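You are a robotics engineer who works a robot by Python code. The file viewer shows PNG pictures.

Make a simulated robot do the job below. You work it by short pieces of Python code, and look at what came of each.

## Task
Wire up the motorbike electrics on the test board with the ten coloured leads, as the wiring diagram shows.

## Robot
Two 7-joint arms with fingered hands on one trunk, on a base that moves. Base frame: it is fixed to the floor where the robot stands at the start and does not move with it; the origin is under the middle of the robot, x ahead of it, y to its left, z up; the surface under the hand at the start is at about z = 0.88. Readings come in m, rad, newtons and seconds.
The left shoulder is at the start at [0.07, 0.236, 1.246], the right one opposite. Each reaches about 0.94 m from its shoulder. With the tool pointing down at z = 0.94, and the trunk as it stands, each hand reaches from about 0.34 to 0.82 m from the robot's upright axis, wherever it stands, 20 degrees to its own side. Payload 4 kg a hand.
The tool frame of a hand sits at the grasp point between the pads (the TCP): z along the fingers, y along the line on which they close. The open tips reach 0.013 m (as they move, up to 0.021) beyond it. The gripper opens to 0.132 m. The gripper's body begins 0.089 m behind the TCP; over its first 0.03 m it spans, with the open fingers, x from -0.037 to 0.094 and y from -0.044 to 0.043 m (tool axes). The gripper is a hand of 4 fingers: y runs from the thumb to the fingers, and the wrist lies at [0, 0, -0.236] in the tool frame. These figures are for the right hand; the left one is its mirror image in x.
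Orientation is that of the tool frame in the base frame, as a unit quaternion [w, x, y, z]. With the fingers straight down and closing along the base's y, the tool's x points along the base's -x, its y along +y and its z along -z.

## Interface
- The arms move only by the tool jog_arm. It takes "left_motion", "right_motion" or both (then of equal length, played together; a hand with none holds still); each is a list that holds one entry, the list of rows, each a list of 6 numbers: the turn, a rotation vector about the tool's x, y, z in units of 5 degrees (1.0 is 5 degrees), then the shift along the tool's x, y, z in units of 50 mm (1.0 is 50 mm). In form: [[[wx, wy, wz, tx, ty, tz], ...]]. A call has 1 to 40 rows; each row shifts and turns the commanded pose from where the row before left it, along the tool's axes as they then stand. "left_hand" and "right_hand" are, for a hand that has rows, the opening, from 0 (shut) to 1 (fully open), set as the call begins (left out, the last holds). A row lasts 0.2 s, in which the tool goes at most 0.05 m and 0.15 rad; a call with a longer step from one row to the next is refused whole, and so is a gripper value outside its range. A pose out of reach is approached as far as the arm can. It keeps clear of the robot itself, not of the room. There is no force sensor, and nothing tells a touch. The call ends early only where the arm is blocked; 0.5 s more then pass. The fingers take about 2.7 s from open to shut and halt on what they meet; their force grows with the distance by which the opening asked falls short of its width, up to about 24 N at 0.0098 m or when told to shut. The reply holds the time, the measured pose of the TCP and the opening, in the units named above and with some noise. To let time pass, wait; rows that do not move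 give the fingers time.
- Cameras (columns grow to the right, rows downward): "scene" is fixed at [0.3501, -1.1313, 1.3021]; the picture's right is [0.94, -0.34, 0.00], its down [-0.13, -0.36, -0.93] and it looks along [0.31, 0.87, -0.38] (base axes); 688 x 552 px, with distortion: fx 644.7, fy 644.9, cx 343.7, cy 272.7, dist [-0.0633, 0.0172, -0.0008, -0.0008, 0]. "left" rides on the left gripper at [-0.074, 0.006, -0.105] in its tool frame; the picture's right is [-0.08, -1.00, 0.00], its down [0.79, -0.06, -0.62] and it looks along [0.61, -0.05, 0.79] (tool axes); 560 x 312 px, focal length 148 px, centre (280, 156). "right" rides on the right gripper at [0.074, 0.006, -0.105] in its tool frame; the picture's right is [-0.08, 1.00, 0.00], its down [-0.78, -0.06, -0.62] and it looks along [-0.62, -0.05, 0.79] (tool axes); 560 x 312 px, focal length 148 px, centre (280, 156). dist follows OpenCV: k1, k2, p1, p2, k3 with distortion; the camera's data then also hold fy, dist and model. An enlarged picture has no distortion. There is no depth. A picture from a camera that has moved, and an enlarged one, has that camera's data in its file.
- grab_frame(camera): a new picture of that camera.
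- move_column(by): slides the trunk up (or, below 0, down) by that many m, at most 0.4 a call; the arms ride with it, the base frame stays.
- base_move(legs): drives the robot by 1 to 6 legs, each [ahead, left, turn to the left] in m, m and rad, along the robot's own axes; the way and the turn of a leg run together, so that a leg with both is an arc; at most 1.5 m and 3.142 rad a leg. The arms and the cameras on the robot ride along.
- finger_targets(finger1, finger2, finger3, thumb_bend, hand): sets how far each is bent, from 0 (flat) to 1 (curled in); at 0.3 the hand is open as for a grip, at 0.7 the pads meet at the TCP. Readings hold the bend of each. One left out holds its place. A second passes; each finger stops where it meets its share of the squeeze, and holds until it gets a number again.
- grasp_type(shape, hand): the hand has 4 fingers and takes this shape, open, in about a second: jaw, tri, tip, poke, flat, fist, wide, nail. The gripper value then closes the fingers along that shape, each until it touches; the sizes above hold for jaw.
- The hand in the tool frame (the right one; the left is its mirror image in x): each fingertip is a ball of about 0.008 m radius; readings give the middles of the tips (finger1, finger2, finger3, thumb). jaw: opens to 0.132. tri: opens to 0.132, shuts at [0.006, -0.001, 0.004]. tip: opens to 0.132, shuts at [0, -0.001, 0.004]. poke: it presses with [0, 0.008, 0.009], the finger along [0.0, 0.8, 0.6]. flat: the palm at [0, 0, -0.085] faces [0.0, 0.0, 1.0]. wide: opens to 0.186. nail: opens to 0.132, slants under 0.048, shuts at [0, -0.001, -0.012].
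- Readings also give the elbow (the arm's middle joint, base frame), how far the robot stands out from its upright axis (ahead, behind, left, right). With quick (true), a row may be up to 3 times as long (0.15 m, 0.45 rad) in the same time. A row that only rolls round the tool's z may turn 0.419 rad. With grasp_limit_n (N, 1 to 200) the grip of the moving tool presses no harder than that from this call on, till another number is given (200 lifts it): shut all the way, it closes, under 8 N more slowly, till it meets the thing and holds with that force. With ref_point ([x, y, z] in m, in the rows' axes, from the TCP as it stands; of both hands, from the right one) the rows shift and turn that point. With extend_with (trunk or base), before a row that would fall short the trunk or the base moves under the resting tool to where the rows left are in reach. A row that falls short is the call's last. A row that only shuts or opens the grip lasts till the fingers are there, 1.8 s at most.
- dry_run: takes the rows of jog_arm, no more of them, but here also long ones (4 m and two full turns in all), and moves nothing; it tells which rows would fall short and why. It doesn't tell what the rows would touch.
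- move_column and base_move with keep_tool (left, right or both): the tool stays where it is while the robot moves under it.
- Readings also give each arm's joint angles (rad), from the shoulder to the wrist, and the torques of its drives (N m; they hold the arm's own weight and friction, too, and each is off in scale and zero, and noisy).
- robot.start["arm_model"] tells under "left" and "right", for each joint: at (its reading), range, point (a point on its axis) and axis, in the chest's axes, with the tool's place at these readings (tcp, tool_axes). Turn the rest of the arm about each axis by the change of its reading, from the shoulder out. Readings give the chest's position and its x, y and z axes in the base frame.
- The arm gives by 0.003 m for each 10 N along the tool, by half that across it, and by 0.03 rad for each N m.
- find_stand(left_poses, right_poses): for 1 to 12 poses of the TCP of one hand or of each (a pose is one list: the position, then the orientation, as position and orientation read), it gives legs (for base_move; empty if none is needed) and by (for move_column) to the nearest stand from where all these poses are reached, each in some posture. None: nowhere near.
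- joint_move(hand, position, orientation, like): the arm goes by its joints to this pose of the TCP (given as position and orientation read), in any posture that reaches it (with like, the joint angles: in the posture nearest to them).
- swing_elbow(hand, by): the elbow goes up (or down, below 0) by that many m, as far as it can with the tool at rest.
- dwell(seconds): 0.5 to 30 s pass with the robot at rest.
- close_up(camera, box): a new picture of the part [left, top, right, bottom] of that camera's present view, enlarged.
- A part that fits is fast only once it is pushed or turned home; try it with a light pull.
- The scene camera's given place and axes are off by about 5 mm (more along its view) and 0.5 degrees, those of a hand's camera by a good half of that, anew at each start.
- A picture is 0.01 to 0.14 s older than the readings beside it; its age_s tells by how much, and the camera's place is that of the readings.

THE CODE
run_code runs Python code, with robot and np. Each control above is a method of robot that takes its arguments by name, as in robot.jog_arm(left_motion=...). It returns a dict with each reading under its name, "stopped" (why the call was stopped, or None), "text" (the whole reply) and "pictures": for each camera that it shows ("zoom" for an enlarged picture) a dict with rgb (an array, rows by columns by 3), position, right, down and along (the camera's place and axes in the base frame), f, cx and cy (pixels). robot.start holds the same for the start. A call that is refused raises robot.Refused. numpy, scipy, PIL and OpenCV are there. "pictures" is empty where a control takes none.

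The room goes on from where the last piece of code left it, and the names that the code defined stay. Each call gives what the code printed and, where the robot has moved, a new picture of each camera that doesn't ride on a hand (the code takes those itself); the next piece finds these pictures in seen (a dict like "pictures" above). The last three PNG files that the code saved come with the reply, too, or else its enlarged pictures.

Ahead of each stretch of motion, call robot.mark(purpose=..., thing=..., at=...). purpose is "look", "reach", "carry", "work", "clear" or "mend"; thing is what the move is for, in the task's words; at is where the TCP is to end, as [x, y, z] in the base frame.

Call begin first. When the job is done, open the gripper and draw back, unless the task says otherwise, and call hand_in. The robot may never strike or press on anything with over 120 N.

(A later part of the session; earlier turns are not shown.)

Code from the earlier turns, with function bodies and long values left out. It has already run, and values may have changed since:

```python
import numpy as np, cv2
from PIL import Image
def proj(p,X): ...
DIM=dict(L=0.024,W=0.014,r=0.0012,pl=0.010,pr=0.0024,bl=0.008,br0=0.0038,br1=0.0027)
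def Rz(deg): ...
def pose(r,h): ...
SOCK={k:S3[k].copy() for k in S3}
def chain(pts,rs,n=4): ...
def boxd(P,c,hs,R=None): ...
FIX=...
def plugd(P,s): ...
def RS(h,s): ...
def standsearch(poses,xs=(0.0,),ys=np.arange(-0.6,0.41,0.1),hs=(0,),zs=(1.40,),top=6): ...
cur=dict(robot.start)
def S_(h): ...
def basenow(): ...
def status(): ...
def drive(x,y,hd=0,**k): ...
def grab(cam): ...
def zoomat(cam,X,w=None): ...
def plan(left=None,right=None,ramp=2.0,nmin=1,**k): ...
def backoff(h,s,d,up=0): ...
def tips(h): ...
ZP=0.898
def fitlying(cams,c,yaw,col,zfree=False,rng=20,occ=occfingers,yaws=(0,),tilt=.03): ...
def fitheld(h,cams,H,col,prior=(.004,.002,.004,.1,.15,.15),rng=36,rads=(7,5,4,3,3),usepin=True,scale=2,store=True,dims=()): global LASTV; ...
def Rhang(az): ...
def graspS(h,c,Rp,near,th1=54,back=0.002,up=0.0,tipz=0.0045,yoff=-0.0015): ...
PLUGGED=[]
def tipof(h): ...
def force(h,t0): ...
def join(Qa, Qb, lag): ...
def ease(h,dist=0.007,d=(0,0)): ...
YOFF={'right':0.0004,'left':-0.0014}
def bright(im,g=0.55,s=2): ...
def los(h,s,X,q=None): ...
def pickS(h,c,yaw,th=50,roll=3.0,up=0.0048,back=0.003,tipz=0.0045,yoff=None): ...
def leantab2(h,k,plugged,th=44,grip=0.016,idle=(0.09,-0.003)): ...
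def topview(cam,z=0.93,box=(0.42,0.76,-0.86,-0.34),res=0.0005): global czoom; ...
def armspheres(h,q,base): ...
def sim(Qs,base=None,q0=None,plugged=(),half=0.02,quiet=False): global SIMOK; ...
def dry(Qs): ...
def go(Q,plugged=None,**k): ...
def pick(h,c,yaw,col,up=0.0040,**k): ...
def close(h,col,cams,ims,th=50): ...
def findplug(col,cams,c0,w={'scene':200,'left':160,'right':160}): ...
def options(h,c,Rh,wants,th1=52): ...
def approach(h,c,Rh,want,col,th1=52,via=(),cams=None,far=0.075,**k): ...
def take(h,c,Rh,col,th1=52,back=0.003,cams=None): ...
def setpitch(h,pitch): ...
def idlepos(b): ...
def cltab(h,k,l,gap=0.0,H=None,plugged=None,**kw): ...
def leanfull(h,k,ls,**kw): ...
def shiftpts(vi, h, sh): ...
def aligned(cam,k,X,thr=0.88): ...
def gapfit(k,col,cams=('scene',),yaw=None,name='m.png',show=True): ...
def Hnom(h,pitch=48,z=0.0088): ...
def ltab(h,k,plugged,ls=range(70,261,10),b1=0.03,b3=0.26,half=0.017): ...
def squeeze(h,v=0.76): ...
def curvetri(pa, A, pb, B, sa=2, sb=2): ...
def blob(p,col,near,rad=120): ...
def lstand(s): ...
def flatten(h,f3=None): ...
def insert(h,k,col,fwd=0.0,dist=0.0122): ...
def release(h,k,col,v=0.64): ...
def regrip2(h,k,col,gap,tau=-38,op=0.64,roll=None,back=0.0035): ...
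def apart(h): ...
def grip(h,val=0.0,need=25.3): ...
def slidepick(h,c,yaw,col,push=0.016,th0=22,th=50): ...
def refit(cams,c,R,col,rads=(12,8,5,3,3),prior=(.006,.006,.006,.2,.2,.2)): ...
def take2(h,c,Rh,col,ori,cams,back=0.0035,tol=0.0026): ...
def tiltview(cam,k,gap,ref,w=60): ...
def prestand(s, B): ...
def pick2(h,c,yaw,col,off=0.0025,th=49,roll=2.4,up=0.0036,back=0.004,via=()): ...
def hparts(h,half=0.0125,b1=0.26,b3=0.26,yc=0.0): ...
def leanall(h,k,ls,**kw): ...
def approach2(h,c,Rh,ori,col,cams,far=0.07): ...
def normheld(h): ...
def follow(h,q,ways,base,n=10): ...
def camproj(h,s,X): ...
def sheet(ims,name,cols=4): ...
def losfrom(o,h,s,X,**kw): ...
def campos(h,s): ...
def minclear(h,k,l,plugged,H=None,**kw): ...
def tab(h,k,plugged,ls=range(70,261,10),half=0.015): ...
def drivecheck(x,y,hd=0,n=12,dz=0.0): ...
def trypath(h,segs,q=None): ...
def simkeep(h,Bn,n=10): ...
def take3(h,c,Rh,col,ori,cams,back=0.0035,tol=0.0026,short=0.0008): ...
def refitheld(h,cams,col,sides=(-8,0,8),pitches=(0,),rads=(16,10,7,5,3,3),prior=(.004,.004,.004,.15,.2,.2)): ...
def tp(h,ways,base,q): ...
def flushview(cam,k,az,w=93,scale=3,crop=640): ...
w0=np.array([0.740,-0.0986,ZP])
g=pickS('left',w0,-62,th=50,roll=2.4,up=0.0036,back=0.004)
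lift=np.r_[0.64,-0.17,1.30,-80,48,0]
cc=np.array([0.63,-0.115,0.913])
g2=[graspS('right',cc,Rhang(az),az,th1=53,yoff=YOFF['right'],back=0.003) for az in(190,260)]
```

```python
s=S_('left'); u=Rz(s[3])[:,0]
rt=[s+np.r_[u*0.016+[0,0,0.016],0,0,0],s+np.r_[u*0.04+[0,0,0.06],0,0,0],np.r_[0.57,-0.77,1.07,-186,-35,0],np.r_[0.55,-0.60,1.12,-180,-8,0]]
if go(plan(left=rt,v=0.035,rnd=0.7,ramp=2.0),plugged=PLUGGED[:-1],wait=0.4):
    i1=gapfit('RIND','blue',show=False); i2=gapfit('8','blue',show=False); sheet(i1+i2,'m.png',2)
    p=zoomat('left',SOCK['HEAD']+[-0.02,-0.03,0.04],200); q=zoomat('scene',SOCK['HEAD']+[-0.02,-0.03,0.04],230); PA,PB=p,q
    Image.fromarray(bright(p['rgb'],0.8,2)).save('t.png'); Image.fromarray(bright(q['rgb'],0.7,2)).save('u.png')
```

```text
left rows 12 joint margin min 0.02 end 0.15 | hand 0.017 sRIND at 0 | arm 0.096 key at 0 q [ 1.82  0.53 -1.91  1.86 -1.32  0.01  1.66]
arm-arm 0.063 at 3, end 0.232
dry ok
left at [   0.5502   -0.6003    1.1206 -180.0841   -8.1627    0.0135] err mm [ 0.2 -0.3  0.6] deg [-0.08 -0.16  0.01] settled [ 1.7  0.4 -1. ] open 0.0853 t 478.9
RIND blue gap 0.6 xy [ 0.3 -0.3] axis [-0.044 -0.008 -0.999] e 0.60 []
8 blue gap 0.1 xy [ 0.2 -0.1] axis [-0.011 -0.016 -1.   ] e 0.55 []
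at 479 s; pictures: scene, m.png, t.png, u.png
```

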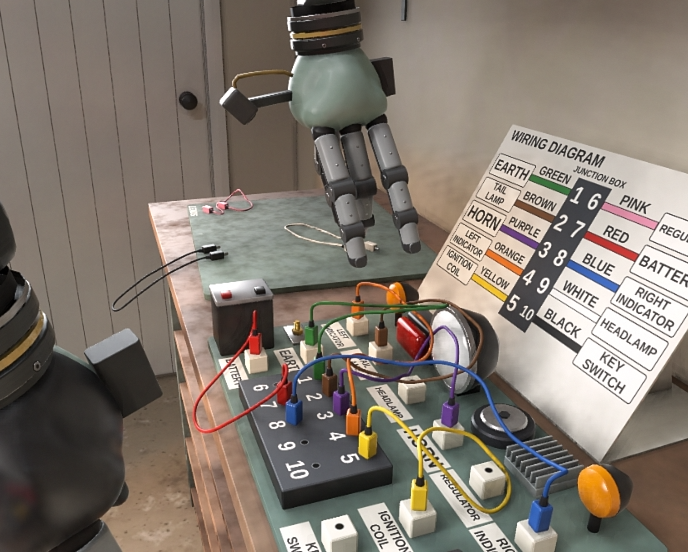

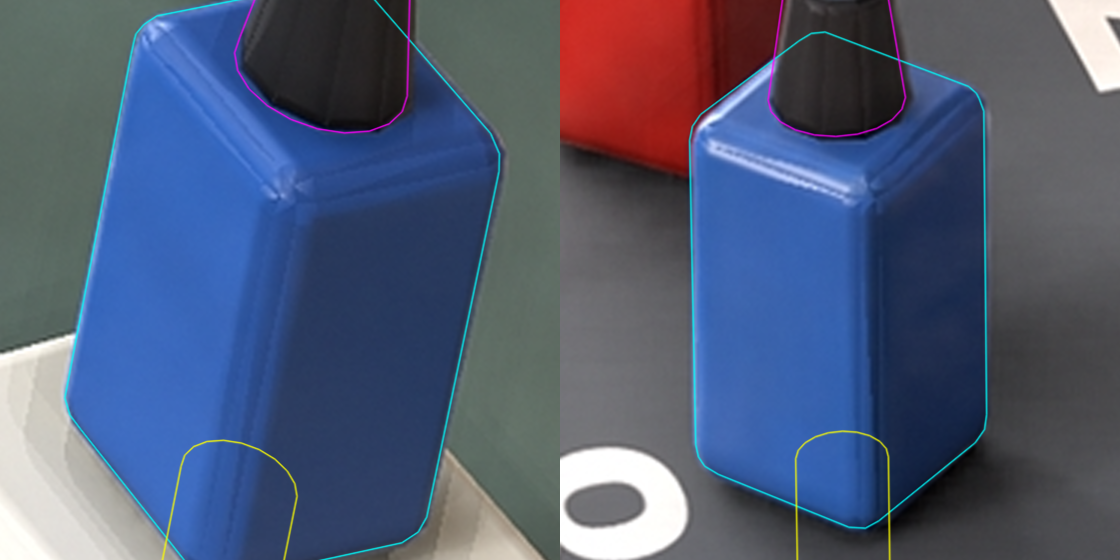

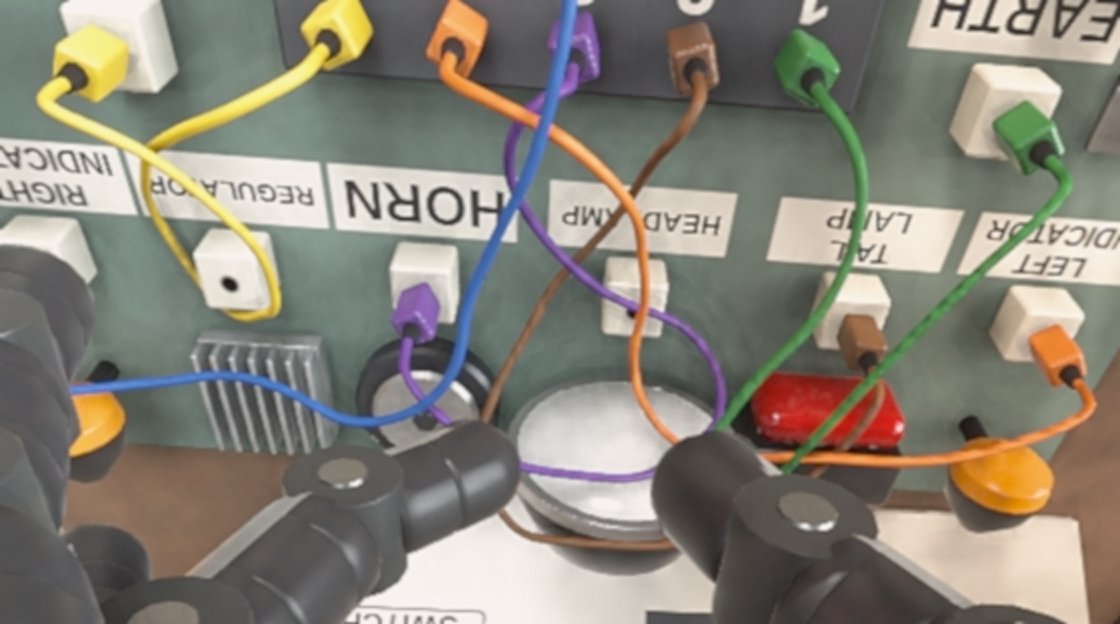

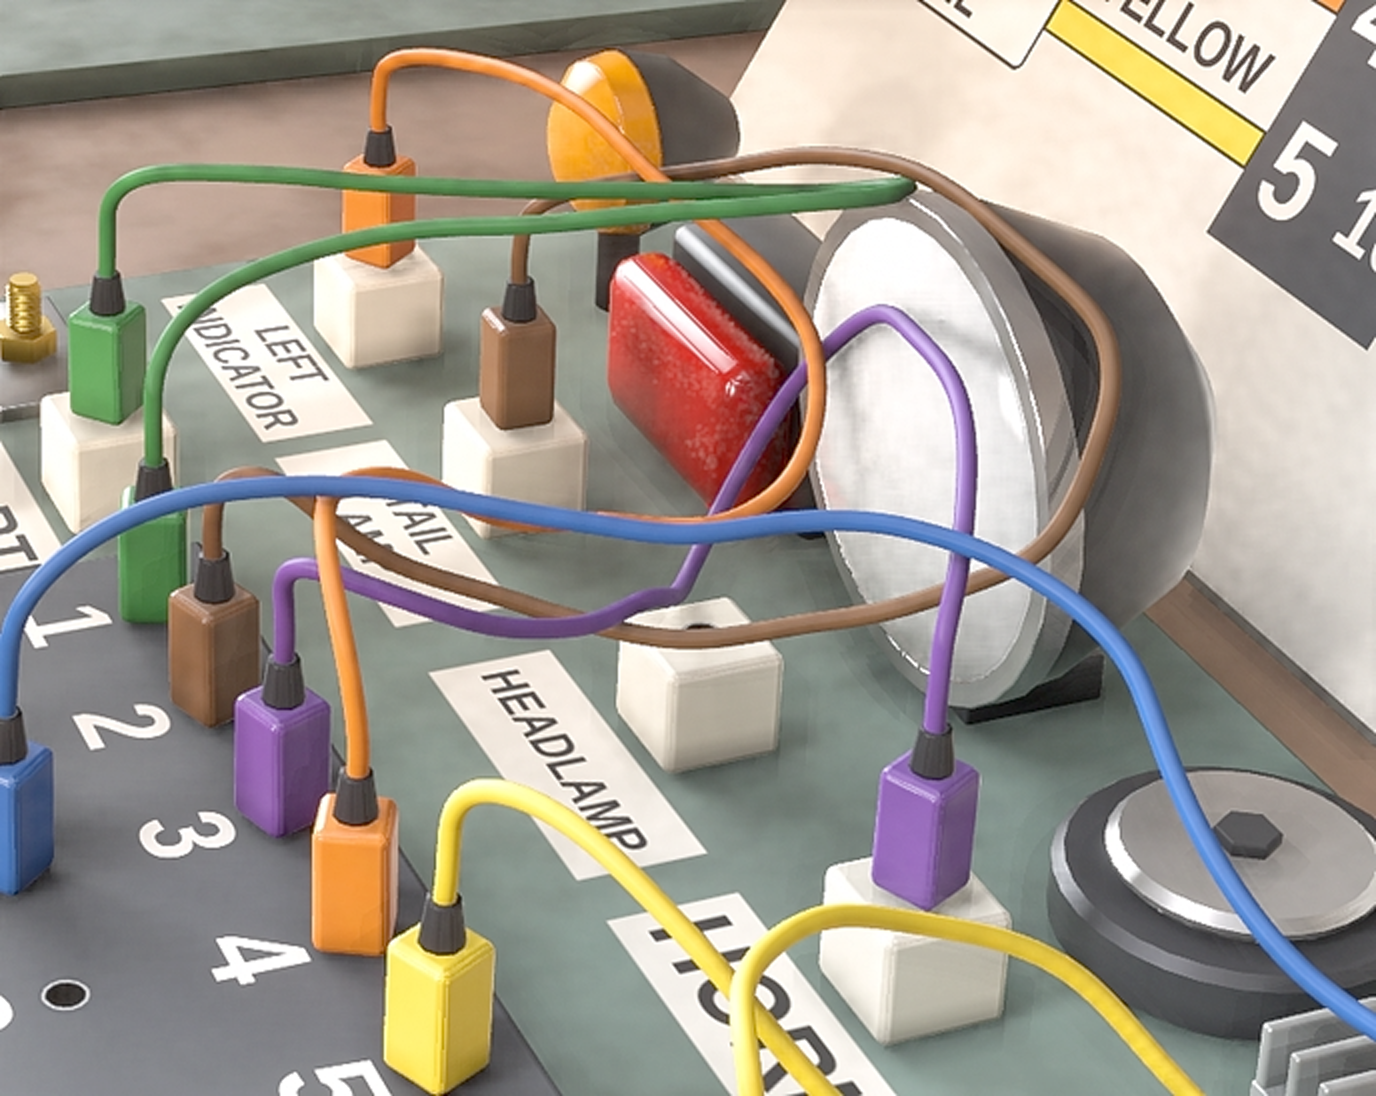

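```python
CAB={}
A={'purple':[(575,70),(545,100),(515,135),(512,170),(530,220),(570,265),(610,295),(660,315),(700,345),(720,385),(718,425)],
'orange':[(452,55),(465,85),(520,112),(580,150),(625,200),(642,260),(642,320),(635,370),(650,415),(680,445)],
'brown':[(697,70),(690,120),(650,165),(600,235),(550,290),(510,360),(487,420)],
'blue':[(570,0),(555,90),(530,170),(490,250),(465,310),(460,360),(430,400),(380,420),(330,415),(280,390),(230,376)]}
Bc={'purple':[(285,650),(290,575),(320,570),(400,600),(480,622),(560,628),(620,608),(680,592),(700,545),(740,470),(790,385),(830,340),(880,313)],
'orange':[(355,770),(345,660),(325,560),(328,500),(370,472),(430,480),(490,515),(560,522),(680,520),(760,505),(805,455),(817,370),(790,290),(730,235)],
'brown':[(213,555),(215,500),(250,472),(300,500),(370,550),(480,590),(600,628),(700,642),(800,628),(930,600),(1020,568),(1085,490),(1112,390)],
'blue':[(8,700),(15,620),(60,555),(150,505),(260,487),(400,490),(560,520),(680,535),(850,517),(960,540),(1060,595),(1130,665),(1180,790),(1240,900),(1310,990)]}
for k in A:
    print(k); CAB[k]=curvetri(PA,A[k],PB,Bc[k])
```

```text
purple
(575, 70) [([0.5402, -0.6053, 0.951], [285.0, 645.0])]
(545, 100) [([0.5429, -0.6131, 0.9697], [318.0, 570.0])]
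(515, 135) [([0.5538, -0.6214, 0.9668], [396.0, 599.0])]
(512, 170) [([0.5658, -0.6225, 0.9615], [464.0, 618.0])]
(530, 220) [([0.5845, -0.6169, 0.9527], [551.0, 627.0])]
(570, 265) [([0.6037, -0.6029, 0.9443], [618.0, 609.0])]
(610, 295) [([0.6193, -0.5872, 0.9345], [658.0, 598.0])]
(660, 315) [([0.6346, -0.5655, 0.9202], [680.0, 592.0])]
(700, 345) [([0.6482, -0.5467, 0.9179], [701.0, 543.0])]
(720, 385) [([0.661, -0.5368, 0.9265], [739.0, 471.0])]
(718, 425) [([0.6694, -0.5378, 0.9429], [784.0, 394.0])]
orange
(452, 55) [([0.5396, -0.6409, 0.9486], [355.0, 770.0])]
(465, 85) [([0.5371, -0.6336, 0.9812], [328.0, 577.0])]
(520, 112) [([0.5422, -0.6192, 0.9823], [327.0, 523.0])]
(580, 150) [([0.552, -0.6027, 0.9784], [347.0, 487.0])]
(625, 200) [([0.5689, -0.5881, 0.9694], [408.0, 477.0])]
(642, 260) [([0.5964, -0.5787, 0.9508], [527.0, 519.0])]
(642, 320) [([0.6235, -0.575, 0.9433], [653.0, 520.0])]
(635, 370) [([0.6458, -0.575, 0.9426], [761.0, 504.0])]
(650, 415) [([0.6586, -0.568, 0.954], [810.0, 422.0])]
(680, 445) [([0.6628, -0.5564, 0.9661], [805.0, 335.0]), ([0.6423, -0.5617, 0.9926], [730.0, 235.0])]
brown
(697, 70) [([0.5386, -0.57, 0.9491], [213.0, 555.0])]
(690, 120) [([0.5464, -0.5719, 0.9652], [256.0, 475.0])]
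(650, 165) [([0.565, -0.5802, 0.9512], [369.0, 549.0])]
(600, 235) [([0.594, -0.5932, 0.9402], [546.0, 611.0])]
(550, 290) [([0.6168, -0.6095, 0.9387], [699.0, 642.0])]
(510, 360) [([0.6419, -0.6233, 0.9475], [865.0, 614.0])]
(487, 420) [([0.6643, -0.6314, 0.9561], [1005.0, 573.0])]
blue
(570, 0) [([0.5157, -0.6077, 0.9844], [153.0, 505.0])]
(555, 90) [([0.5354, -0.6103, 0.9854], [271.0, 487.0])]
(530, 170) [([0.5561, -0.6161, 0.9843], [399.0, 490.0])]
(490, 250) [([0.5828, -0.6277, 0.9795], [574.0, 522.0])]
(465, 310) [([0.604, -0.6359, 0.9783], [710.0, 532.0])]
(460, 360) [([0.6229, -0.6381, 0.9782], [818.0, 520.0])]
(430, 400) [([0.6407, -0.6493, 0.9777], [945.0, 537.0]), ([0.7127, -0.6666, 0.8808], [1310.0, 990.0])]
(380, 420) [([0.6569, -0.6697, 0.9698], [1089.0, 624.0]), ([0.6653, -0.6725, 0.9591], [1136.0, 679.0])]
(330, 415) [([0.652, -0.6862, 0.9749], [1118.0, 653.0]), ([0.6543, -0.6872, 0.9719], [1132.0, 671.0])]
(280, 390) [([0.622, -0.6914, 1.0022], [982.0, 552.0]), ([0.6519, -0.7073, 0.9621], [1182.0, 793.0])]
(230, 376) [([0.6108, -0.7012, 1.0122], [953.0, 538.0]), ([0.6489, -0.7257, 0.9594], [1228.0, 878.0])]
at 479 s; pictures: none, as the robot has not moved
```

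```python
def tipS(h,P,ori,tp): s=np.r_[0.,0.,0.,np.array(ori,float)]; s[:3]=np.array(P)-RS(h,s)@np.array(tp); return s
TH=np.array([0,-0.076,0.004])
for ro in(24,-24): print(ro,RS('left',np.r_[0,0,0,-180,-14,ro])[:,1].round(2))
ro=24 if RS('left',np.r_[0,0,0,-180,-14,24])[2,1]>0 else -24; ori=(-180,-14,ro)
pts=[(0.628,-0.600,1.01),(0.633,-0.600,0.931),(0.612,-0.579,0.930),(0.610,-0.556,0.922),(0.620,-0.530,0.919),(0.612,-0.548,0.95),(0.595,-0.55,1.04)]
WS=[tipS('left',p,ori,TH) for p in pts]
def openmodel(h):
    S=chain([(0,-.034,-.089),(0,-.058,-.05),(0,-.069,-.018),(0,-.076,.004)],[.013,.013,.012,.009])+chain([(0,.034,-.089),(0,.058,-.05),(0,.067,-.018),(0,.074,.005)],[.0115,.011,.0105,.008])
    P=hparts(h,b1=0.03,b3=0.03); return np.vstack([np.array(S),P['f1'],P['f3'],P['body']])
M=openmodel('left')
for s in WS:
    W=M[:,:3]@RS('left',s).T+s[:3]
    print(s.round(3),min((round(float((boxd(W,*FIX[f])-M[:,3]).min()),3),f) for f in FIX),min((round(float((plugd(W,SOCK[j])-M[:,3]).min()),3),j) for j in PLUGGED))
print(trypath('left',[([S_('left')]+WS,basenow())]))
```

```text
24 [-0.1  -0.91  0.39]
-24 [ 0.1  -0.91 -0.39]
[   0.62    -0.668    1.044 -180.     -14.      24.   ] (0.037, 'head') (0.072, 'HORN')
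[   0.625   -0.668    0.965 -180.     -14.      24.   ] (0.01, 'sHEAD') (0.043, 'HORN')
[   0.604   -0.647    0.964 -180.     -14.      24.   ] (0.008, 'sHEAD') (0.048, '2')
[   0.602   -0.624    0.956 -180.     -14.      24.   ] (0.007, 'sHEAD') (0.045, '2')
[   0.612   -0.598    0.953 -180.     -14.      24.   ] (0.013, 'board') (0.026, 'TAIL')
[   0.604   -0.616    0.984 -180.     -14.      24.   ] (0.03, 'sHEAD') (0.05, 'TAIL')
[   0.587   -0.618    1.074 -180.     -14.      24.   ] (0.079, 'head') (0.093, '1')
('margin 0.33 end 0.38', (0.171, 'shelf'), array([ 1.26,  0.86, -1.41,  1.9 , -1.08, -0.32,  1.19]))
at 479 s; pictures: none, as the robot has not moved
```

```python
robot.mark(purpose='work',thing='slack over the HEADLAMP socket',at=[float(x) for x in WS[4][:3]])
if go(plan(left=[WS[0]],v=0.02,ramp=2.5,nmin=9),wait=0.2,left_hand=1.0):
    print(cur['left_bend'],np.array(cur['left_fingertips']).round(4),tips('left').round(3))
    Image.fromarray(bright(grab('left')['rgb'],0.8,2)).save('t.png')
```

```text
left rows 9 joint margin min 0.26 end 0.67 | hand 0.053 head at 9 | arm 0.170 shelf at 9 q [ 1.53  0.67 -1.87  1.7  -0.79 -0.19  1.26]
arm-arm 0.233 at 0, end 0.247
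dry ok
left at [   0.6198   -0.6674    1.0421 -179.9512  -13.8618   23.6824] err mm [ 0.1  0.4 -1.5] deg [ 0.05  0.14 -0.32] settled [ 1.  -0.3 -0.3] open 0.1321 t 481.0
[0.01, 0.3, 0.01, 0.3] [[-0.0233  0.1017 -0.0118]
 [ 0.      0.074   0.0045]
 [ 0.0229  0.1023 -0.0122]
 [-0.0003 -0.0767  0.0037]] [[ 0.585 -0.756  1.087]
 [ 0.614 -0.737  1.067]
 [ 0.63  -0.756  1.098]
 [ 0.628 -0.599  1.009]]
at 481 s; pictures: scene, t.png
```

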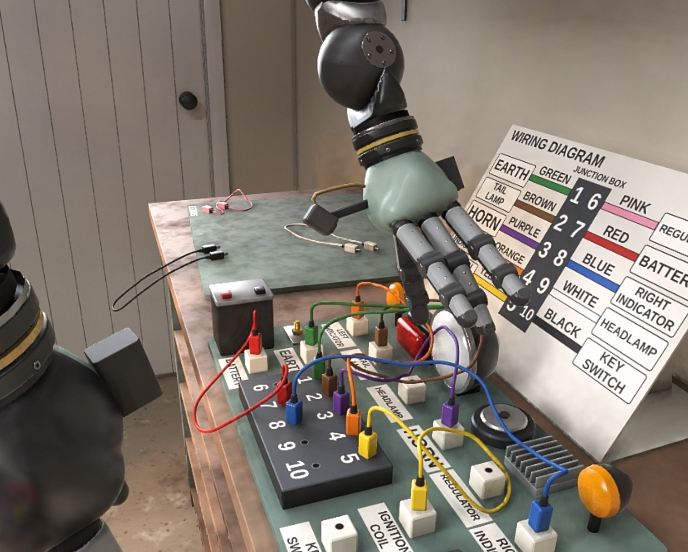

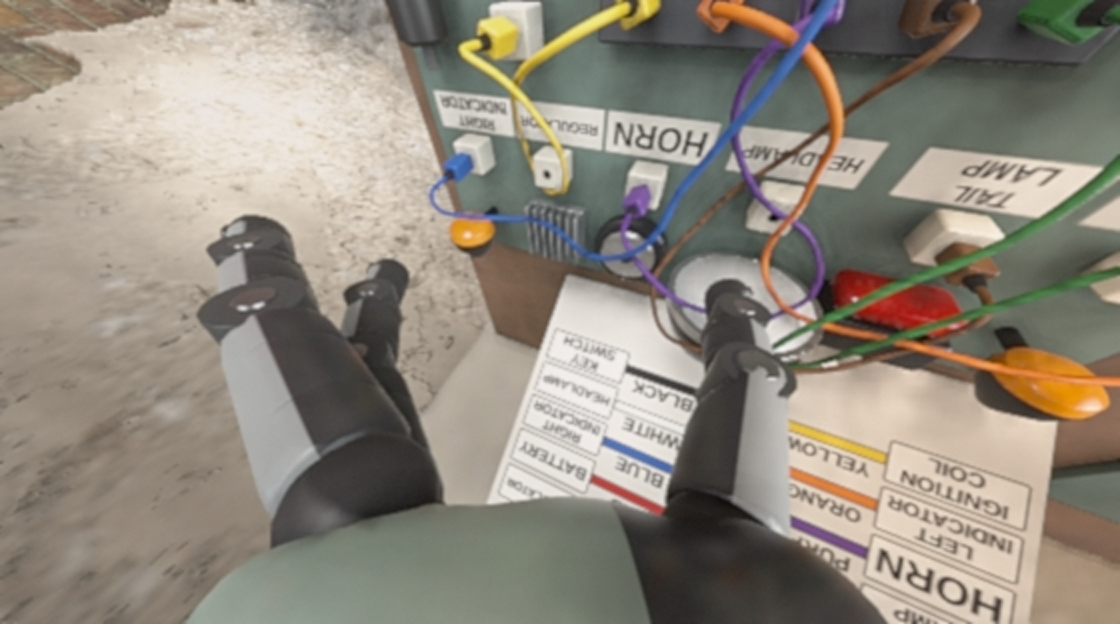

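```python
t0=np.array(cur['left_joint torques'])
Q1=plan(left=[WS[1]],v=0.022,ramp=1.5)['left']; Q2=plan(left=WS[2:5],v=0.011,rnd=0.5,ramp=1.5,start=WS[1])['left']
if go({'left':np.vstack([Q1,Q2[1:]])},wait=0.3):
    print(force('left',t0))
    p=zoomat('left',SOCK['HEAD']+[0,0,0.02],200); q=zoomat('scene',SOCK['HEAD']+[-0.02,-0.0,0.03],200)
    sheet([bright(p['rgb'],0.8,2),bright(q['rgb'],0.7,1)],'t.png',2)
```

```text
left rows 14 joint margin min 0.54 end 0.77 | hand 0.000 pHORN at 5 | arm 0.112 head at 14 q [ 1.2   0.83 -1.69  1.67 -0.7  -0.29  0.96]
arm-arm 0.230 at 7, end 0.260
dry ok
left at [   0.6115   -0.5981    0.953  -179.8606  -14.2576   23.711 ] err mm [-0.2 -0.3  0.4] deg [ 0.14 -0.26 -0.29] settled [ 0.2  2.6 -0.9] open 0.1317 t 485.0
[-0.5 -0.6 -4.5]
at 485 s; pictures: scene, t.png
```

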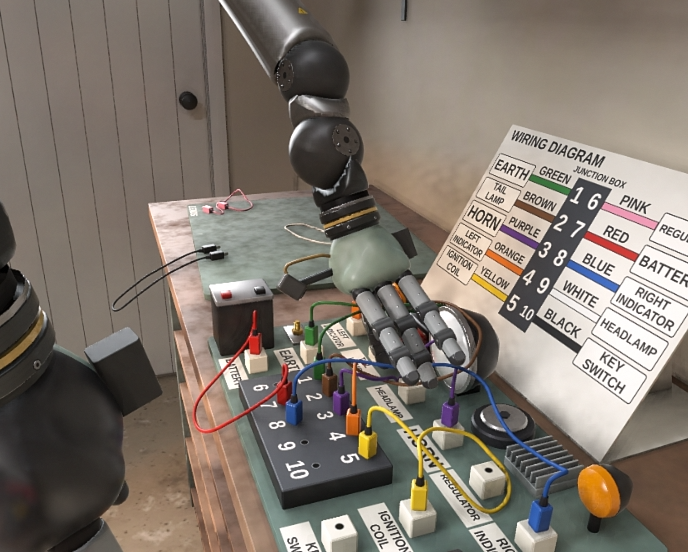

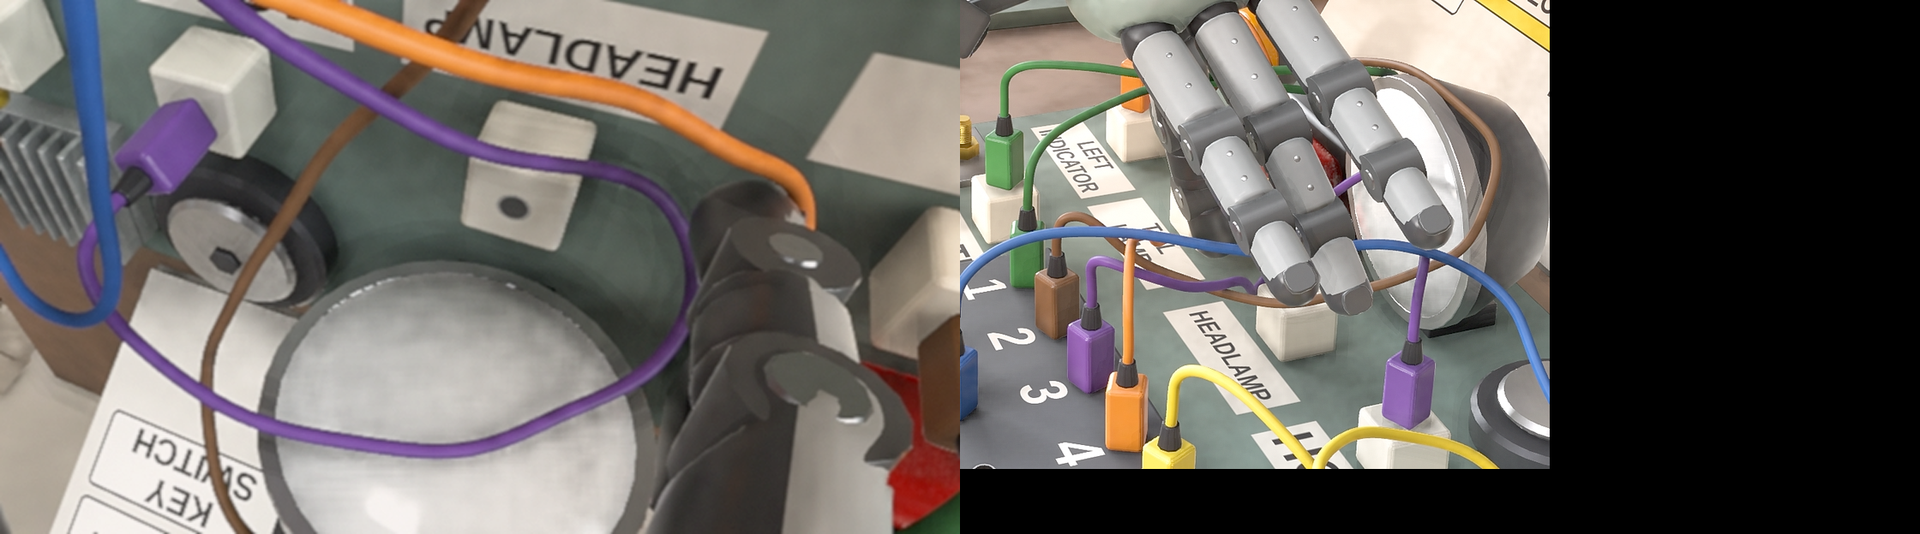

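```python
s=S_('left'); robot.mark(purpose='clear',thing='slack over the HEADLAMP socket',at=[0.59,-0.58,1.09])
if go(plan(left=[s+[-0.003,-0.003,0.04,0,0,0],np.r_[0.585,-0.585,1.09,-172,-8,15]],v=0.025,rnd=0.7,ramp=2.0),wait=0.3):
    PA=zoomat('left',SOCK['HEAD']+[-0.02,0,0.03],170); PB=zoomat('scene',SOCK['HEAD']+[-0.02,-0.0,0.03],170)
    Image.fromarray(bright(PA['rgb'],0.8,2)).save('t.png'); Image.fromarray(bright(PB['rgb'],0.7,2)).save('u.png')
```

```text
left rows 8 joint margin min 0.32 end 0.32 | hand 0.022 sHEAD at 0 | arm 0.113 head at 0 q [ 1.62  0.79 -1.77  1.88 -1.15 -0.15  1.54]
arm-arm 0.255 at 3, end 0.268
dry ok
left at [   0.5855   -0.584     1.0885 -172.2936   -7.9316   15.2362] err mm [ 0.5  1.  -1.5] deg [-0.29  0.07  0.24] settled [-0.1  1.5 -0.7] open 0.1317 t 487.1
at 487 s; pictures: scene, t.png, u.png
```

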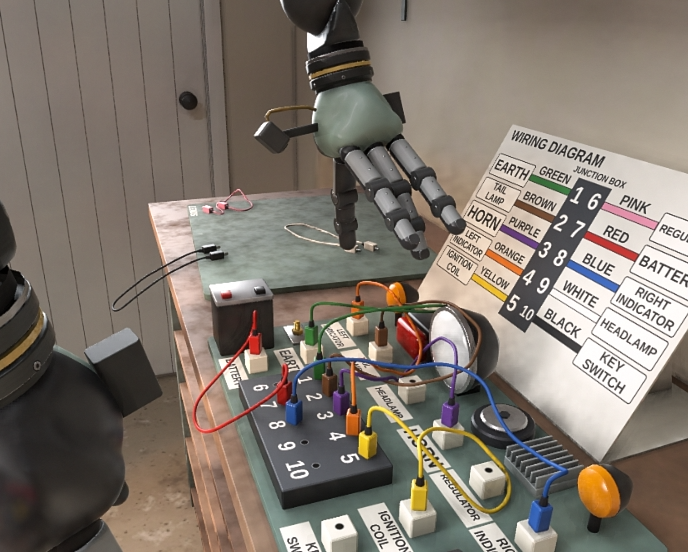

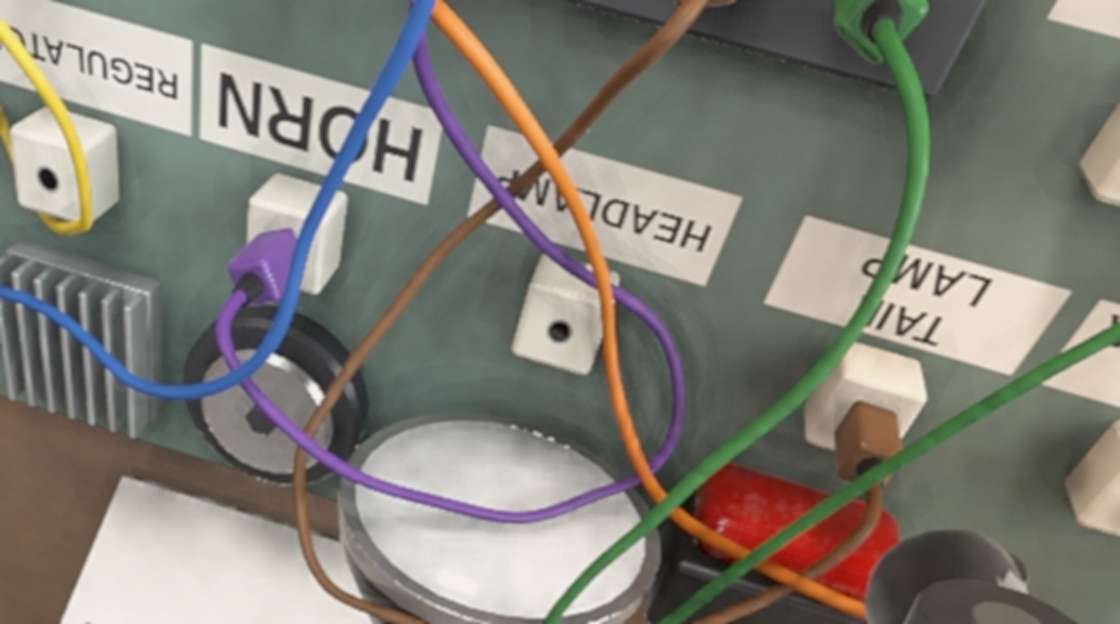

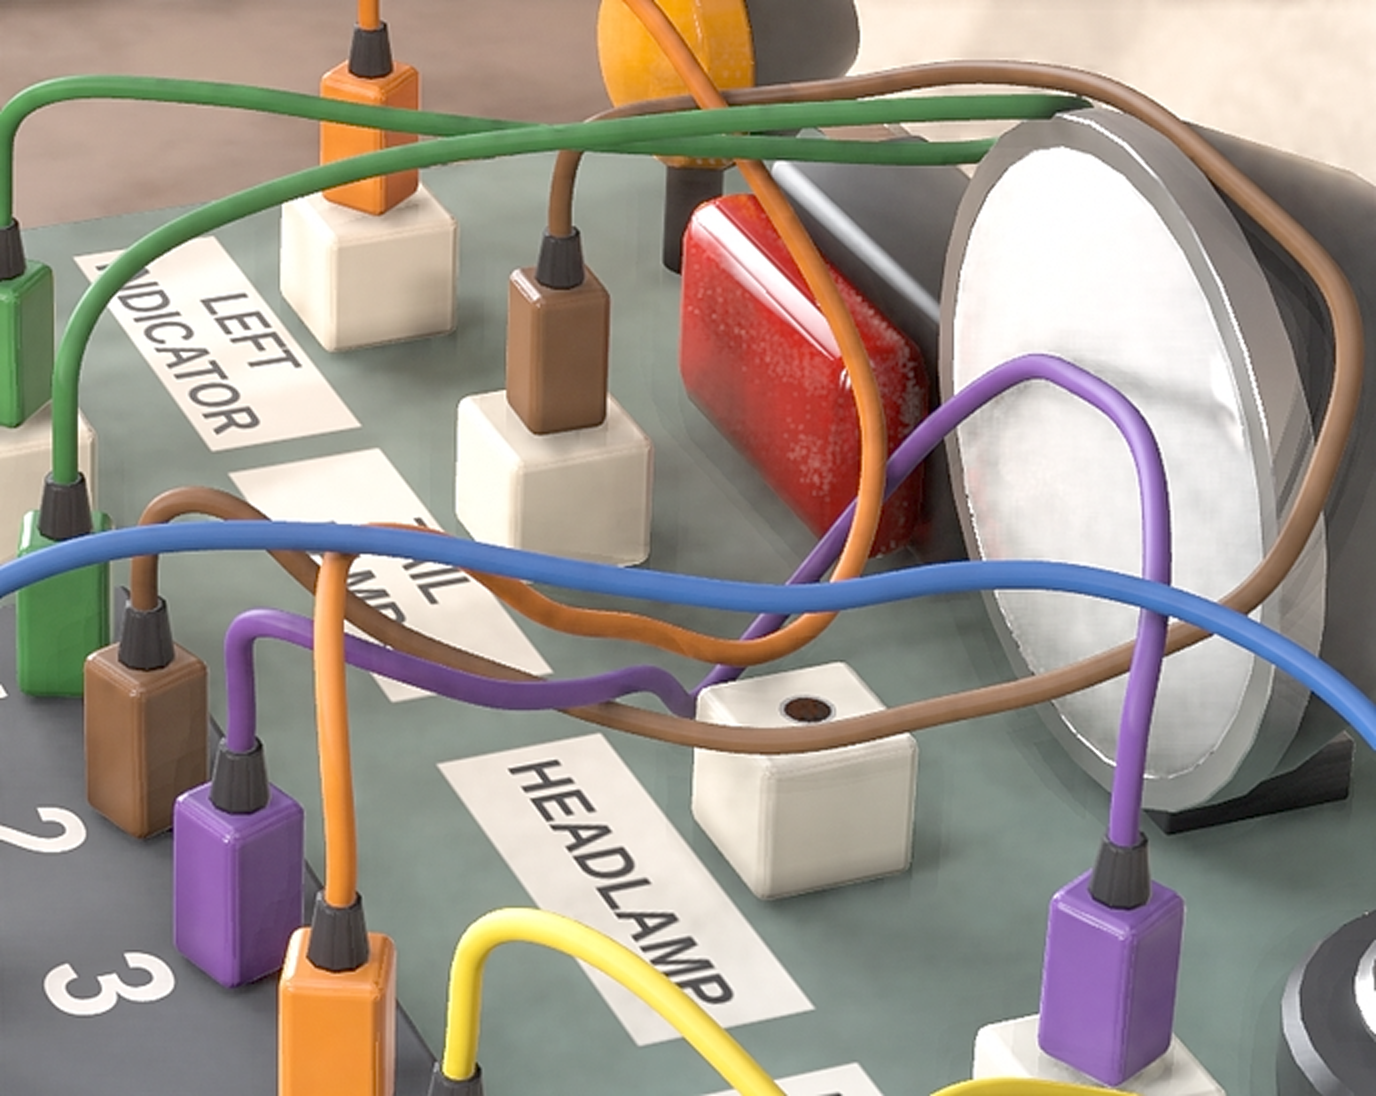

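```python
print('orange'); curvetri(PA,[(520,115),(570,195),(600,270),(610,330),(615,390),(635,455),(665,500)],PB,[(340,580),(370,525),(440,545),(500,590),(560,615),(640,628),(720,650),(790,640),(840,590),(868,500),(865,400),(820,280),(760,180)])
print('purple'); curvetri(PA,[(500,195),(545,245),(590,275),(640,310),(672,360)],PB,[(300,630),(400,665),(500,695),(580,692),(645,675),(680,700),(700,695),(760,620),(850,510)])
```

```text
orange
(520, 115) [([0.5664, -0.5952, 0.9682], [410.0, 536.0])]
(570, 195) [([0.5862, -0.5815, 0.9483], [508.0, 593.0])]
(600, 270) [([0.6079, -0.5691, 0.9324], [616.0, 624.0])]
(610, 330) [([0.629, -0.5608, 0.9196], [726.0, 649.0])]
(615, 390) [([0.6472, -0.5533, 0.9182], [820.0, 610.0])]
(635, 455) [([0.6599, -0.5416, 0.9284], [868.0, 495.0])]
(665, 500) [([0.6628, -0.5301, 0.9416], [856.0, 377.0])]
purple
(500, 195) [([0.593, -0.5979, 0.9422], [602.0, 686.0])]
(545, 245) [([0.6052, -0.5844, 0.9337], [644.0, 675.0])]
(590, 275) [([0.6148, -0.571, 0.9217], [665.0, 690.0])]
(640, 310) [([0.6266, -0.5541, 0.9081], [689.0, 698.0])]
(672, 360) [([0.6404, -0.5396, 0.9044], [733.0, 654.0])]
at 487 s; pictures: none, as the robot has not moved
```

```python
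B=(0.08,-0.28,4)
g=pickS('left',w0,-62,th=50,roll=2.4,up=0.0036,back=0.004); pre=backoff('left',g,0.012,0.02)
dL=pre+[-0.03,0.0,0.14,0,0,0]; dR=np.r_[0.45,-0.42,1.11,228,-22,0]
pL=prestand(dL,B); pR=prestand(dR,B); print(pL,pR)
robot.mark(purpose='reach',thing='white lead, first plug',at=[float(x) for x in g[:3]])
sL=S_('left'); wl=(sL+pL)/2; wl[2]=1.12
Qa=plan(left=[wl,pL],v=0.04,rnd=1.0,ramp=2.5); Qb=plan(right=[pR],v=0.03,ramp=2.5)
Q=join(Qa,Qb,len(Qa['left'])-len(Qb['right']))
if go(Q,wait=0.1,left_hand=0.18,right_hand=0.2):
    drivecheck(*B); status()
```

```text
[  0.6556  -0.6315   1.0715 -88.729   49.9401   3.7306] [  0.2888  -0.8368   1.11   204.128  -22.       0.    ]
left rows 16 joint margin min 0.32 end 0.49 | hand 0.064 head at 16 | arm 0.077 shelf at 10 q [ 1.09  0.92 -1.34  1.55 -0.67  0.21  2.52]
right rows 16 joint margin min -0.02 end -0.02 | hand 0.153 bench at 0 | arm 0.117 scenecam at 10 q [ 1.06  1.03 -1.12  2.5  -1.46 -0.33  0.58]
arm-arm 0.269 at 0, end 0.343
dry: right hand would fall short: row 14, 15 (row 14: joint 4 at its end (1 is at the shoulder); short by 0.007 m and 0.017 rad; the last pose is in reach with the trunk moved by -0.25 m; with extend_with the robot looks for a place from which the rows are in reach)
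left fingertips at the last pose, as now bent (base frame): [[0.756, -0.631, 1.103], [0.729, -0.631, 1.073], [0.756, -0.601, 1.068], [0.579, -0.641, 1.068]]
right fingertips at the last pose, as now bent (base frame): [[0.24, -0.775, 1.1], [0.285, -0.82, 1.107], [0.279, -0.757, 1.116], [0.299, -0.854, 1.109]]
NOT RUN
at 487 s; pictures: scene
```

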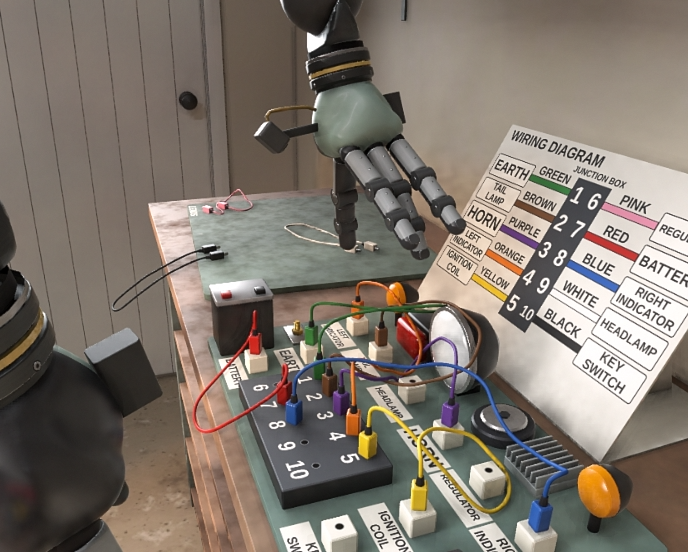

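```python
pR=S_('right')+[0.015,0.01,0.06,0,0,0]
Qb=plan(right=[pR],v=0.012,ramp=2.5); Q=join(Qa,Qb,len(Qa['left'])-len(Qb['right']))
if go(Q,wait=0.1,left_hand=0.18,right_hand=0.2):
    drivecheck(*B); status()
```

```text
left rows 16 joint margin min 0.32 end 0.49 | hand 0.064 head at 16 | arm 0.077 shelf at 10 q [ 1.09  0.92 -1.34  1.55 -0.67  0.21  2.52]
right rows 16 joint margin min 0.21 end 0.21 | hand 0.153 bench at 0 | arm 0.117 scenecam at 8 q [ 1.61  0.93 -1.78  2.31 -1.23 -0.25  0.68]
arm-arm 0.269 at 0, end 0.300
dry ok
left at [  0.653   -0.6314   1.0722 -88.3986  49.8842   3.3112] err mm [-2.6  0.   0.6] deg [ 0.33 -0.06 -0.42] settled [-1.1  0.8 -0.2] open 0.0248 t 491.3
right at [  0.3434  -0.869    1.0883 197.6581 -14.1842  -0.2891] err mm [0.3 0.5 1.3] deg [0.   0.   0.08] settled [-0.9  1.   1.4] open 0.0252 t 491.3
[('left', (0.051, 'diag', 0.5)), ('right', (0.101, 'bat', 1.0))]
t 491.3 base [0.0035, -0.5592, -0.348] chest [0.0081, -0.5599, 1.4279]
left [  0.653   -0.6314   1.0722 -88.3986  49.8842   3.3112] open 0.0248 q [ 1.3   0.95 -1.63  1.6  -0.52  0.25  2.64]
right [  0.3434  -0.869    1.0883 197.6581 -14.1842  -0.2891] open 0.0252 q [ 1.8   0.91 -1.99  2.33 -1.11 -0.22  0.71]
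at 491 s; pictures: scene
```

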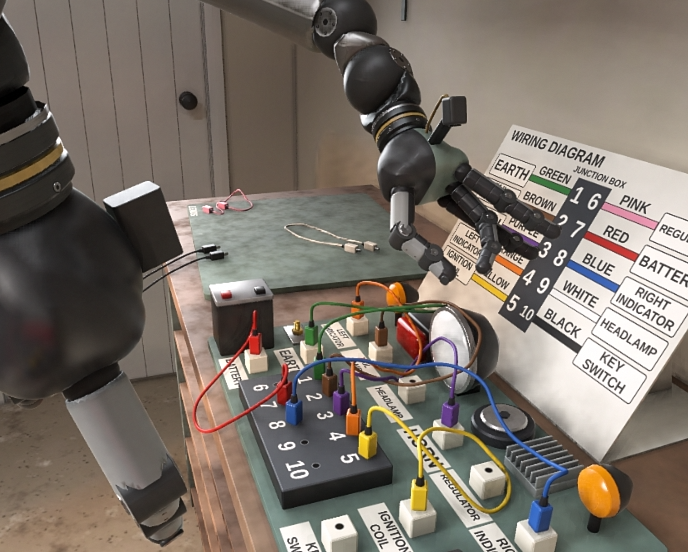

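```python
B=(0.07,-0.28,4); r=drive(*B); print(r.get('stopped')); status()
cw0,yw0,i0=fitlying(('scene','left'),w0,-62,'white'); cw1,yw1,i1=fitlying(('scene','left'),np.array([0.776,-0.101,ZP]),-63,'white'); sheet(i0+i1,'t.png',4)
print((Rz(yw0).T@(cw1-cw0)*1000).round(1))
Image.fromarray(bright(grab('left')['rgb'],0.8,2)).save('m.png')
```

```text
None
t 493.9 base [0.069, -0.2847, 0.08] chest [0.0707, -0.2819, 1.4276]
left [  0.6919  -0.0819   1.0739 -64.3791  49.9754   3.7234] open 0.0248 q [ 1.29  0.95 -1.63  1.6  -0.51  0.24  2.64]
right [  0.507   -0.4268   1.0885 221.7729 -14.228   -0.2284] open 0.0252 q [ 1.8   0.91 -1.98  2.33 -1.11 -0.22  0.71]
white [ 0.7389 -0.1002  0.8975] [-55.8   0.1  -0.2] offs [[-0.1, -0.1, 0.0]] e 0.54
white [ 0.7759 -0.1012  0.8973] [-64.    0.8  -0. ] offs [[0.0, 0.0, 0.0]] e 0.45
[21.7 30.1 -0.2]
at 494 s; pictures: scene, t.png, m.png
```

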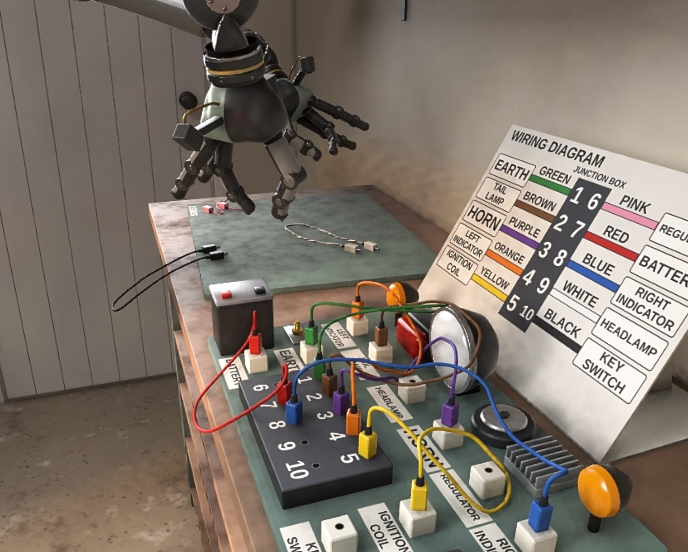

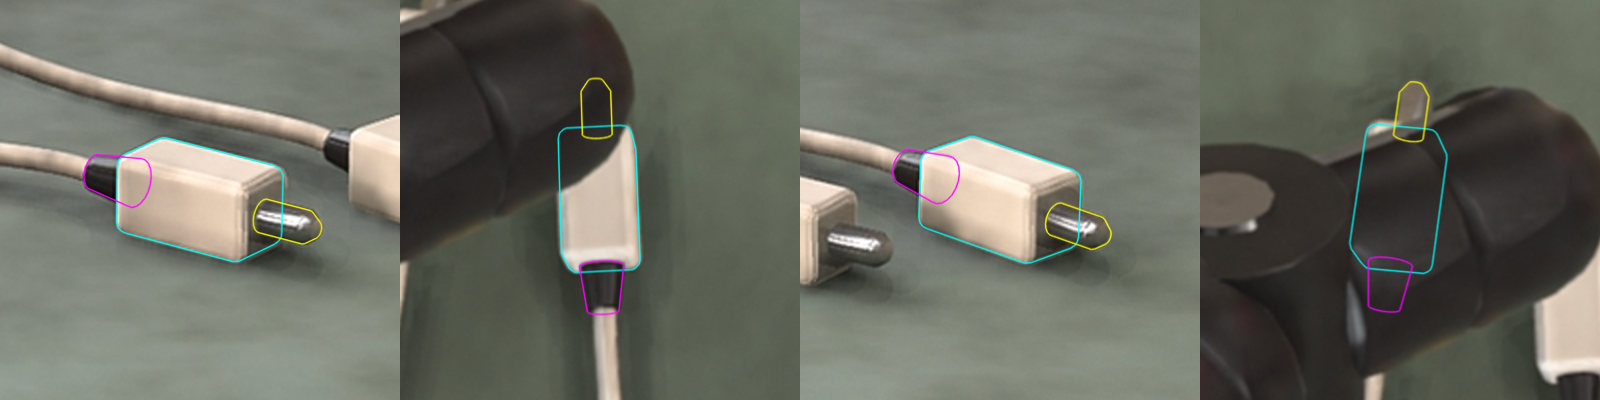

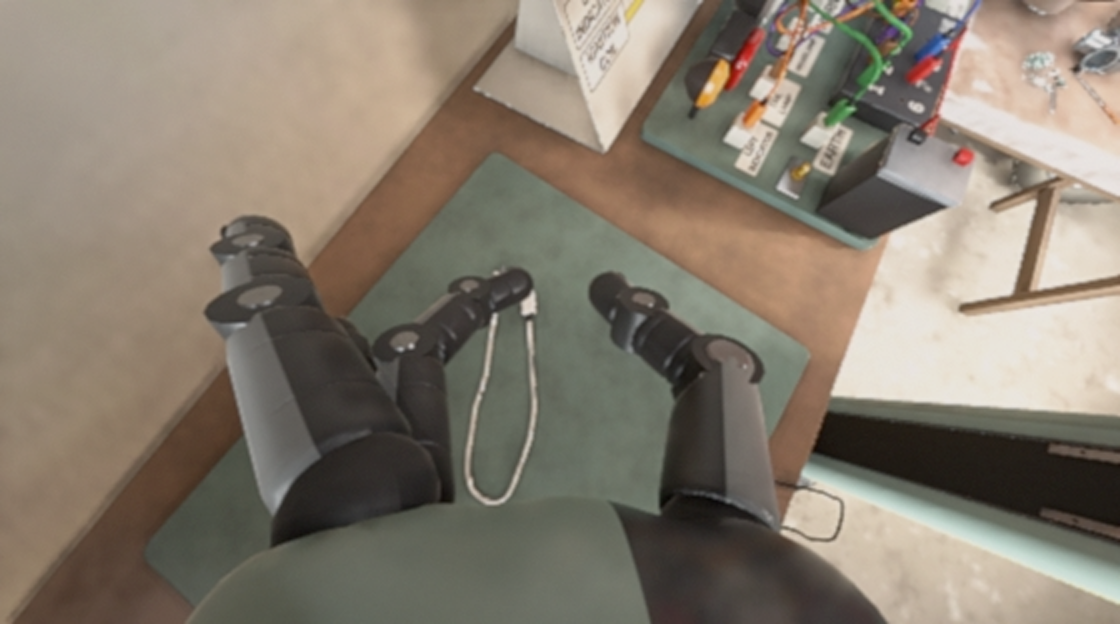

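```python
g=pickS('left',cw0,yw0,th=50,roll=2.4,up=0.0036,back=0.004); pre=backoff('left',g,0.012,0.02)
if go(plan(left=[pre],v=0.03,ramp=2.0),wait=0.4):
    cw0,yw0,i0=fitlying(('left','scene'),cw0,yw0,'white')
    res=pick2('left',cw0,yw0,'white',off=0.002,th=50,up=0.0032)
```

```text
left rows 7 joint margin min 0.38 end 0.62 | hand 0.025 mat at 7 | arm 0.116 mat at 7 q [ 0.92  0.68 -1.37  1.15 -0.48  0.23  2.38]
arm-arm 0.297 at 0, end 0.345
dry ok
left at [  0.7306  -0.087    0.9314 -58.3492  49.868    3.2886] err mm [ 0.9 -0.7 -0.4] deg [ 0.3  -0.07 -0.44] settled [ 1.  -0.8 -0.2] open 0.0248 t 496.5
white [ 0.7391 -0.0985  0.8974] [-54.9   0.2   0.3] offs [[0.2, -0.2, -0.3]] e 0.77
left rows 4 joint margin min 0.48 end 0.62 | hand -0.001 mat at 4 | arm 0.087 mat at 4 q [ 0.91  0.63 -1.43  1.07 -0.41  0.25  2.38]
arm-arm 0.347 at 0, end 0.354
dry ok
left at [  0.7349  -0.0928   0.9039 -58.1927  50.0281   4.0637] err mm [1.4 0.5 0.4] deg [-0.41  0.09  0.33] settled [ 1.1  1.6 -1.4] open 0.0248 t 497.6
tips above mat mm [43.  10.2  7.6  9.6]
white [ 0.7397 -0.0976  0.8976] [-54.9   0.4  -0. ] offs [] e 0.88
pinch from the plug centre (along, across, up) [-3.2 -1.5  3.4] yaw off -0.0
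at 498 s; pictures: scene, t.png
```

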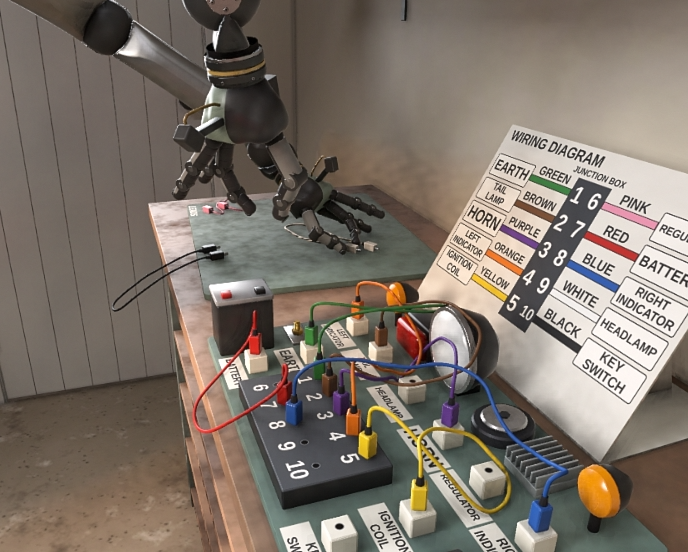

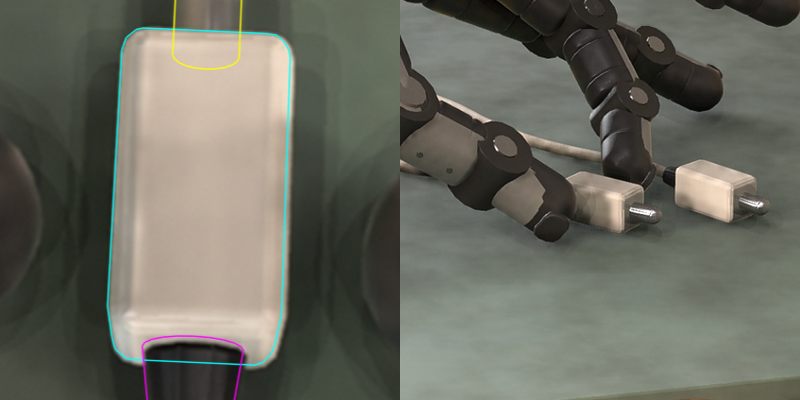

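```python
h='left'; cw0,yw0,e=res; squeeze(h)
P,R=pose(cur,h); ims=fitheld(h,('left','scene'),(R.T@(cw0-P),R.T@Rz(yw0)),'white',rng=24); normheld(h); sheet(ims,'t.png',2)
s=S_('left')
for xe,ye,ps in((0.66,-0.16,-80),(0.66,-0.16,-90),(0.67,-0.15,-75),(0.64,-0.17,-85)):
    w1=np.r_[0.70,-0.12,1.05,(s[3]+ps)/2,49,2]; w2=np.r_[xe,ye,1.20,ps,48,0]; w3=np.r_[xe,ye,1.298,ps,48,0]
    print(xe,ye,ps,trypath('left',[([s,w1,w2,w3],basenow())]))
```

```text
left [0.01, 0.65, 0.01, 0.71] tips [[0.0003, 0.0165, 0.0044], [-0.0003, -0.0076, 0.0037]] apart 24.1 t 498.8
white left c [ 0.743  -0.096   0.8976] axis [ 0.5159 -0.8552 -0.0491] | in tool mm [ 1.8  6.7 10. ] pitch 52.6 side -4.0 offs [[0.0, -0.1, -0.2]] e 0.67 []
0.66 -0.16 -80 ('margin 0.28 end 0.28', (0.095, 'shelf'), array([ 1.53,  0.77, -1.22,  1.57, -1.19,  0.46,  2.63]))
0.66 -0.16 -90 ('margin 0.27 end 0.27', (0.065, 'shelf'), array([ 1.65,  0.7 , -1.41,  1.41, -1.2 ,  0.67,  2.43]))
0.67 -0.15 -75 ('margin 0.27 end 0.27', (0.098, 'shelf'), array([ 1.49,  0.79, -1.16,  1.59, -1.19,  0.39,  2.69]))
0.64 -0.17 -85 ('margin 0.28 end 0.28', (0.1, 'shelf'), array([ 1.55,  0.77, -1.26,  1.6 , -1.18,  0.52,  2.6 ]))
at 499 s; pictures: scene, t.png
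```

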